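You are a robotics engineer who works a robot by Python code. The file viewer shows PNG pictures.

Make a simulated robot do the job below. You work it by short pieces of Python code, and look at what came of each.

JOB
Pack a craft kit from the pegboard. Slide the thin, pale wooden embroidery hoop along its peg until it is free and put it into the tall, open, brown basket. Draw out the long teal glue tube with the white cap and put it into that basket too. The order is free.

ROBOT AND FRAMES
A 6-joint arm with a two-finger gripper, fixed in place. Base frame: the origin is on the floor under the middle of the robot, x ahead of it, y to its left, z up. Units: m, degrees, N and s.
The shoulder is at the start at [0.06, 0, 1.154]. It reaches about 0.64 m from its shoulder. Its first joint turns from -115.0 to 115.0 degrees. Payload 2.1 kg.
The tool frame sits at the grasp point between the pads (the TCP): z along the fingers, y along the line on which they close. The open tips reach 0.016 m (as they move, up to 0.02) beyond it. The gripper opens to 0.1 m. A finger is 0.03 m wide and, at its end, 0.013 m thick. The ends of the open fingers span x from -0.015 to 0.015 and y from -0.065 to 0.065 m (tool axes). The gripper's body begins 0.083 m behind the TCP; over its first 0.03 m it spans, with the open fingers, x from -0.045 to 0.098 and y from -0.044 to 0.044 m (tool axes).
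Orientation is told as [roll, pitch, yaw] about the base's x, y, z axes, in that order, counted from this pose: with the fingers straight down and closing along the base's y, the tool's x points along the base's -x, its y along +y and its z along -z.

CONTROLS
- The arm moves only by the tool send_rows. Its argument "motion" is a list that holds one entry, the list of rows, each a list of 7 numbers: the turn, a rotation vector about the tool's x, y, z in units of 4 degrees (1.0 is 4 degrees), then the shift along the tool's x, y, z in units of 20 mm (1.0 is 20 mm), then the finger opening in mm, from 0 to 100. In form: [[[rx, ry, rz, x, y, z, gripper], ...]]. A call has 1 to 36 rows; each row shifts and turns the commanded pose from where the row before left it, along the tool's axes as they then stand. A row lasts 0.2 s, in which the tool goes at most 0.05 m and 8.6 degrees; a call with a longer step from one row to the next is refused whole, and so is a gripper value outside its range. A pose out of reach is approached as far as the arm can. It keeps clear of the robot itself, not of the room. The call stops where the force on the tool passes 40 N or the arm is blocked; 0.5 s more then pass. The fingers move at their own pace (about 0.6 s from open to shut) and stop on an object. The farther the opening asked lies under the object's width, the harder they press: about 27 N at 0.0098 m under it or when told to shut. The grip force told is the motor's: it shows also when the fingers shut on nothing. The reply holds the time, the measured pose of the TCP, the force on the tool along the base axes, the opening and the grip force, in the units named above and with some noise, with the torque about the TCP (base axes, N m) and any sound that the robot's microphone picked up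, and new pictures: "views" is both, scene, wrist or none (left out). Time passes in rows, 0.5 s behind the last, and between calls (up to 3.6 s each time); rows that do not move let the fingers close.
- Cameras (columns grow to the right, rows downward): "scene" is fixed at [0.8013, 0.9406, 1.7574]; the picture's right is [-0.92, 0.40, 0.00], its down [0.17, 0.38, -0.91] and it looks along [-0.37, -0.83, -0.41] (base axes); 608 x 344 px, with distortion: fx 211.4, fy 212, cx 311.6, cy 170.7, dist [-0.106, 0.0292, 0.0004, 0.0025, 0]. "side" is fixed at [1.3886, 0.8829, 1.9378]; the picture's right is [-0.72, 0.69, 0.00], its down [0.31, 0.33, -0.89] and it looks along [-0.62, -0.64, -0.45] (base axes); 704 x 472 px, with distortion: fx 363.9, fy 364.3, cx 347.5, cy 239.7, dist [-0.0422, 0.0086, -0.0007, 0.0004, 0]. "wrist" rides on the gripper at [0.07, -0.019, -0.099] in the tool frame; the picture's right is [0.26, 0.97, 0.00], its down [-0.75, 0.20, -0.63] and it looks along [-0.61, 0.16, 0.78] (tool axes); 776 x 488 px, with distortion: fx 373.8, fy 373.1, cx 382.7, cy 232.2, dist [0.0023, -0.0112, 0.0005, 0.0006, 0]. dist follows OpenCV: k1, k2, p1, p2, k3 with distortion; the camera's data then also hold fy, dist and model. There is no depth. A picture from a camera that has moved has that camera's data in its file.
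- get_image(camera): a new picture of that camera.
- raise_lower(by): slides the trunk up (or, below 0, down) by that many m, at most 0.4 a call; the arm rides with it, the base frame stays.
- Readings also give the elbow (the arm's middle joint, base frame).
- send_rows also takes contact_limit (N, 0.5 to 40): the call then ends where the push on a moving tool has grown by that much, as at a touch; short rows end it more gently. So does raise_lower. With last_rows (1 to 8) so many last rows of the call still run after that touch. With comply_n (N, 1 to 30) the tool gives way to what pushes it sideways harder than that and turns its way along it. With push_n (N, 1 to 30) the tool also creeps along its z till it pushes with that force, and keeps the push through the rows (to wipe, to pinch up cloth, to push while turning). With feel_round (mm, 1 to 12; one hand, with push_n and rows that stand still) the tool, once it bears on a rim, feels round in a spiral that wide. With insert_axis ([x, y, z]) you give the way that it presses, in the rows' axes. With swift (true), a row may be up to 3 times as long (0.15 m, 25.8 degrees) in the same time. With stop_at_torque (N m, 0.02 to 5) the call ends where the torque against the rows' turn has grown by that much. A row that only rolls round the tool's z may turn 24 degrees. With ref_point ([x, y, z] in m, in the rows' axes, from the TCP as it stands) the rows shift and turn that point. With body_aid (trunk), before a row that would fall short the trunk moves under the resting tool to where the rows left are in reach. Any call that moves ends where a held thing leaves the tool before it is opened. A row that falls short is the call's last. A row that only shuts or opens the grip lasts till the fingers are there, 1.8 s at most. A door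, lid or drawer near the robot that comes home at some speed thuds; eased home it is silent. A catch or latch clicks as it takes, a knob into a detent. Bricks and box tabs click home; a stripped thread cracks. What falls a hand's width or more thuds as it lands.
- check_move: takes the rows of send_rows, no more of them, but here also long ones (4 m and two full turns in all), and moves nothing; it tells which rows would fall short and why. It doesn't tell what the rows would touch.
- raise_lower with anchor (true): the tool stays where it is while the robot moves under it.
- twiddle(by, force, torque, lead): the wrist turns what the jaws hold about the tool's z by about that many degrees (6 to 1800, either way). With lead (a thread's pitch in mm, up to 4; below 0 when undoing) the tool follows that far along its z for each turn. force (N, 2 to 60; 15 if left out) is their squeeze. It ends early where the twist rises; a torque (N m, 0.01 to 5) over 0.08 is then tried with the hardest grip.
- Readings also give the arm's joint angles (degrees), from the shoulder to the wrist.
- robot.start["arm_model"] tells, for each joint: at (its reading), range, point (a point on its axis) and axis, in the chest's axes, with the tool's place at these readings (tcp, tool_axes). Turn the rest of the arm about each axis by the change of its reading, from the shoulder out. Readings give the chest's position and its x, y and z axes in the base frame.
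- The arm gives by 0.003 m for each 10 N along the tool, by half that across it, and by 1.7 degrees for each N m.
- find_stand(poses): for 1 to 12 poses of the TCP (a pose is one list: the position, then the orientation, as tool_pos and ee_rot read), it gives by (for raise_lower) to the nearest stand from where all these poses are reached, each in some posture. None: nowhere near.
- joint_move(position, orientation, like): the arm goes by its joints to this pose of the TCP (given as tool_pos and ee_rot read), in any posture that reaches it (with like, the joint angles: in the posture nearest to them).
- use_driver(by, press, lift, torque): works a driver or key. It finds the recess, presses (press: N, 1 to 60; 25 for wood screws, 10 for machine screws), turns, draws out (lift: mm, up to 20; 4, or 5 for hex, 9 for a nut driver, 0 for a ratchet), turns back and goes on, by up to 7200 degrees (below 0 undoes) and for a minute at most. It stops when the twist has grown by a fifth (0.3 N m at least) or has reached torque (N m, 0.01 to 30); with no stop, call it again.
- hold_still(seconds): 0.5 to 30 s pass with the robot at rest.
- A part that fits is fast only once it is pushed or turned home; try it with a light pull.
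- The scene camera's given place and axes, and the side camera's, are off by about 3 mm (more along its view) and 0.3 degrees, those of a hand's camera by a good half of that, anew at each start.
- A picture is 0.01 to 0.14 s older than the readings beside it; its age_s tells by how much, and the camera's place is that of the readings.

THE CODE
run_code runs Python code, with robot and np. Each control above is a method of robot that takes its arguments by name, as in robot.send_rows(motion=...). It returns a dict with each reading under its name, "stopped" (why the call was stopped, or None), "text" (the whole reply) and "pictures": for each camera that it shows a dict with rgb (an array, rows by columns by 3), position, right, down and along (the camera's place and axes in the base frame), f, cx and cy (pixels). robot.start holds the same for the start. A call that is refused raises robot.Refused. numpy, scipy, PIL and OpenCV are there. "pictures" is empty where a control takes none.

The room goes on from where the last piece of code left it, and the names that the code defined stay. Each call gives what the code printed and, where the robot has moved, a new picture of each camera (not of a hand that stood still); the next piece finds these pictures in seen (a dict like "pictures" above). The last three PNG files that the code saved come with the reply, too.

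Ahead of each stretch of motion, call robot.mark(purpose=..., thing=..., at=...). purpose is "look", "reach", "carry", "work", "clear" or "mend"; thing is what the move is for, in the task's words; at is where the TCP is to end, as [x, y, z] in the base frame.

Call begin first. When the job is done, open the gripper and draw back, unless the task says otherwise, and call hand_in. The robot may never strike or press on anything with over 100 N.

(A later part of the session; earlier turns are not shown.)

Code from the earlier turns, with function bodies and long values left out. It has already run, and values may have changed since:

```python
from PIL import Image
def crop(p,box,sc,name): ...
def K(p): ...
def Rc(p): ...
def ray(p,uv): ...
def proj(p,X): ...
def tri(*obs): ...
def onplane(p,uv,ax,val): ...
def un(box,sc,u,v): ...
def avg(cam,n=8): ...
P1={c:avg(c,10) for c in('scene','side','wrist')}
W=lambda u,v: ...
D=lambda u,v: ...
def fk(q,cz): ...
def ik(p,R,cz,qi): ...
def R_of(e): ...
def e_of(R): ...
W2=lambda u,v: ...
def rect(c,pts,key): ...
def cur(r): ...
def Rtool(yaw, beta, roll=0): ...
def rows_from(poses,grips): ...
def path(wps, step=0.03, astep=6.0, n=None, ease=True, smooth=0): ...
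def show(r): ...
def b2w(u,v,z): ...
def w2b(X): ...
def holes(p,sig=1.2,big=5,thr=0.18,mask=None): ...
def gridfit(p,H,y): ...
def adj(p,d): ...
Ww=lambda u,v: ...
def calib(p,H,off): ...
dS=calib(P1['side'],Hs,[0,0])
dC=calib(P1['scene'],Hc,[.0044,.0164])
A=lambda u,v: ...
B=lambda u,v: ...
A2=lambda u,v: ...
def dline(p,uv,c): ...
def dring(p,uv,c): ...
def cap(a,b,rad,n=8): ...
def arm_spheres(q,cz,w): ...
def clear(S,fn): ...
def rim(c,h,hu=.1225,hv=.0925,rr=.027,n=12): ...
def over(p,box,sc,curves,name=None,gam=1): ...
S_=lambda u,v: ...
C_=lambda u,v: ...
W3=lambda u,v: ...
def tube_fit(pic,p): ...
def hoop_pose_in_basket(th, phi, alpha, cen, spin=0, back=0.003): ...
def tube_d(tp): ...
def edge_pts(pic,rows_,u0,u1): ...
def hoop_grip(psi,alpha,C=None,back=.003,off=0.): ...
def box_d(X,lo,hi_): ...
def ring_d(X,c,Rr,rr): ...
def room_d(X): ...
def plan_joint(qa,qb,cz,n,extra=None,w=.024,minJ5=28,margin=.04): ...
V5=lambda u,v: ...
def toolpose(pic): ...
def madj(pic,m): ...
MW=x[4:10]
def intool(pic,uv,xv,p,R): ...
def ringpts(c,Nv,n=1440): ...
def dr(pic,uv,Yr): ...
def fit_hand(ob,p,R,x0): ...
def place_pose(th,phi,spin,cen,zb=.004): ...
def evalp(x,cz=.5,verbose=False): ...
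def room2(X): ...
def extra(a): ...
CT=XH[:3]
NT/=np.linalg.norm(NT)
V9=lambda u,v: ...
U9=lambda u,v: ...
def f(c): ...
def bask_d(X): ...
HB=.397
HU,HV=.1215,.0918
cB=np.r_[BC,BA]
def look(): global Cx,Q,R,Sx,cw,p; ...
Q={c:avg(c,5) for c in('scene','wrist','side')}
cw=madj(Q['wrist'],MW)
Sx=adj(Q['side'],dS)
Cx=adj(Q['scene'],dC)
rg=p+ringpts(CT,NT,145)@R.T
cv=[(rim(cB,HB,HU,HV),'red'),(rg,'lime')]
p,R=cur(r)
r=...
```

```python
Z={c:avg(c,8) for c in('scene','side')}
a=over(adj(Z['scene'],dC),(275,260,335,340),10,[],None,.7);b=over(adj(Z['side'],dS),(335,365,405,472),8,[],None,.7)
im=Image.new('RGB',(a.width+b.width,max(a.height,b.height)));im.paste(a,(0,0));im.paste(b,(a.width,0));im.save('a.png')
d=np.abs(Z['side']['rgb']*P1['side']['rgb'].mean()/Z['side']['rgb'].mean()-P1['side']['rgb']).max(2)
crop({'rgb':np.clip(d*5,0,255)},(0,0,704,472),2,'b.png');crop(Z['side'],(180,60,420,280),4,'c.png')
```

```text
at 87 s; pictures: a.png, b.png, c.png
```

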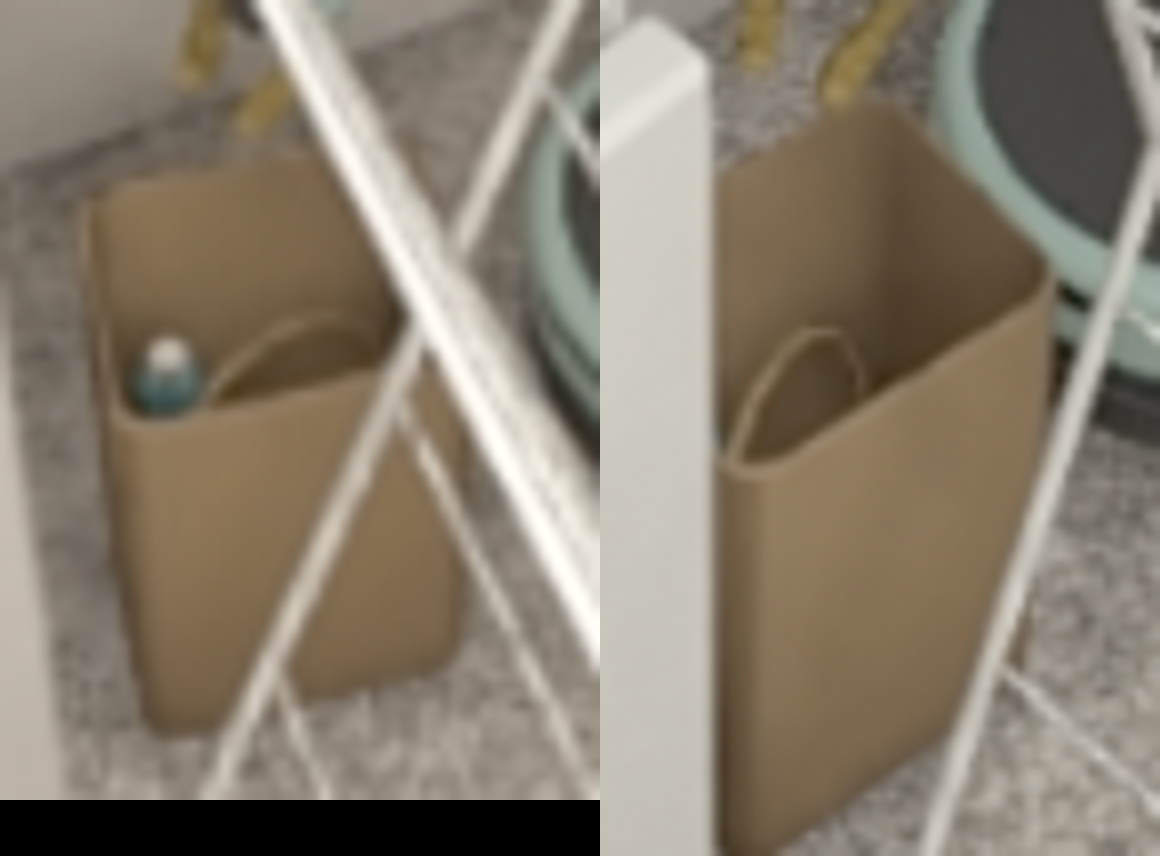

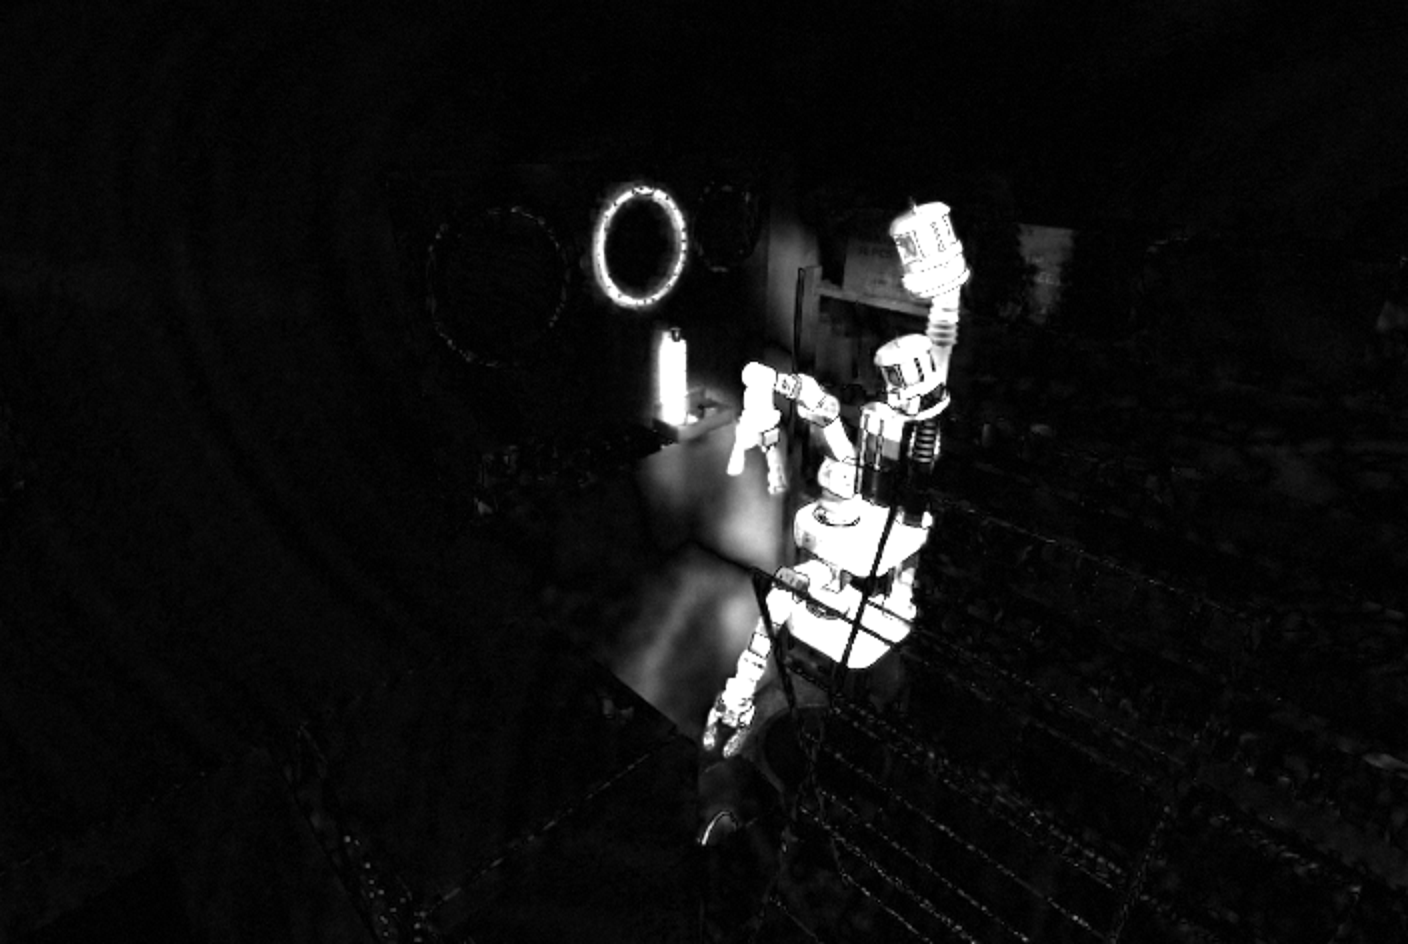

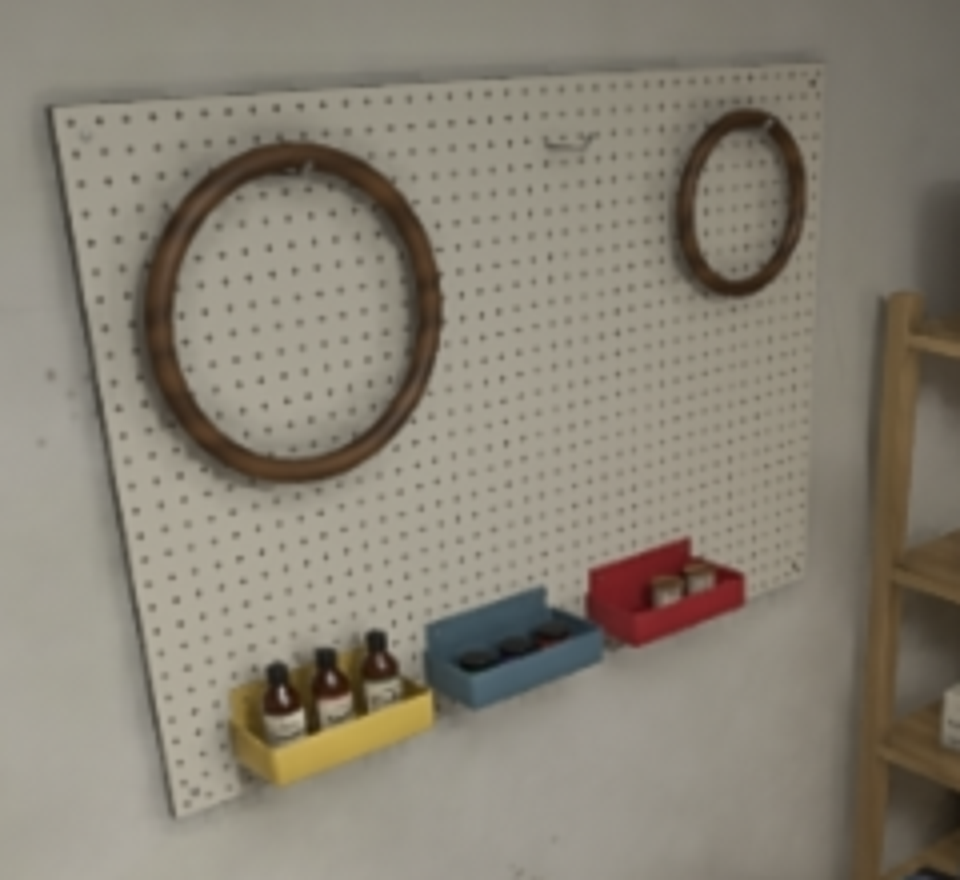

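```python
p,R=cur(r);e_=p+[-.05,0,.08]
ps=path([(p,R),(e_,R)],step=.025)
rows=rows_from(ps,[60,90]+[100]*(len(ps)-3));t=robot.check_move(motion=[rows])['text'];print(t);assert 'every row' in t
robot.mark(purpose="clear",thing="basket",at=list(map(float,e_)))
r=robot.send_rows(motion=[rows]);show(r)
crop(avg('scene',5),(270,230,340,340),8,'a.png')
```

```text
every row is in reach
{'stopped': None, 't': 89.0, 'tool_pos': [0.4406, 0.0273, 0.6999], 'ee_rot': [-15.9, -13.4, 33.1], 'wrist_force': [-0.2, 0.0, -0.7], 'moment': [0.01, -0.02, 0.0], 'grip_width': 0.1, 'grip_force': 0.1, 'joint angles': [-9.4, 36.7, 0.0, 101.9, -22.5, 24.4, -2.7], 'trunk travel left (down, up)': [-0.518, 0.472], 'chest position': [0.0005, 0.0, 0.8785]}
at 89 s; pictures: scene, wrist, side, a.png
```

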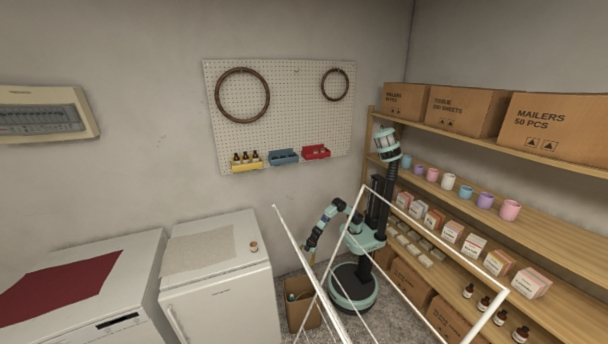

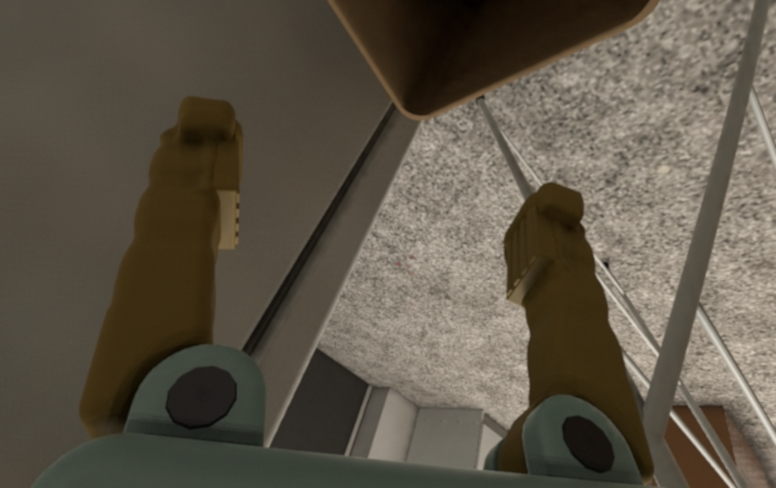

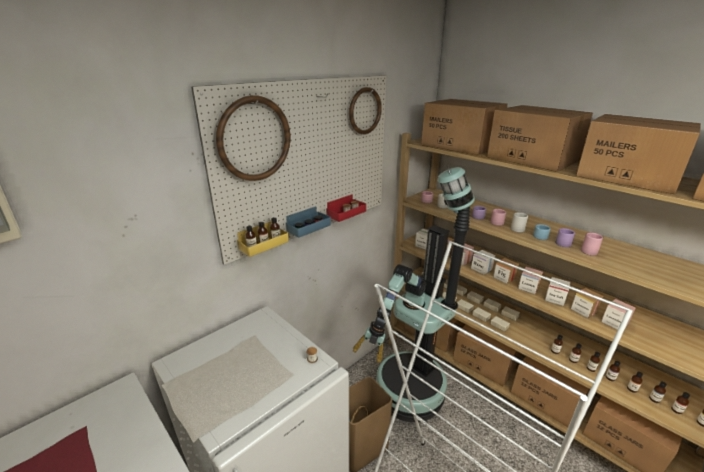

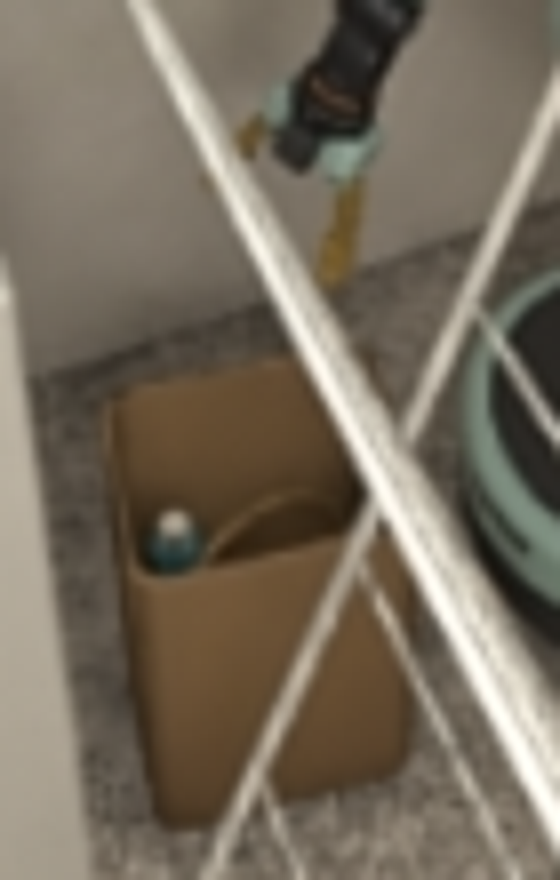

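Request:
hand_in()

```text
Handed in.
```

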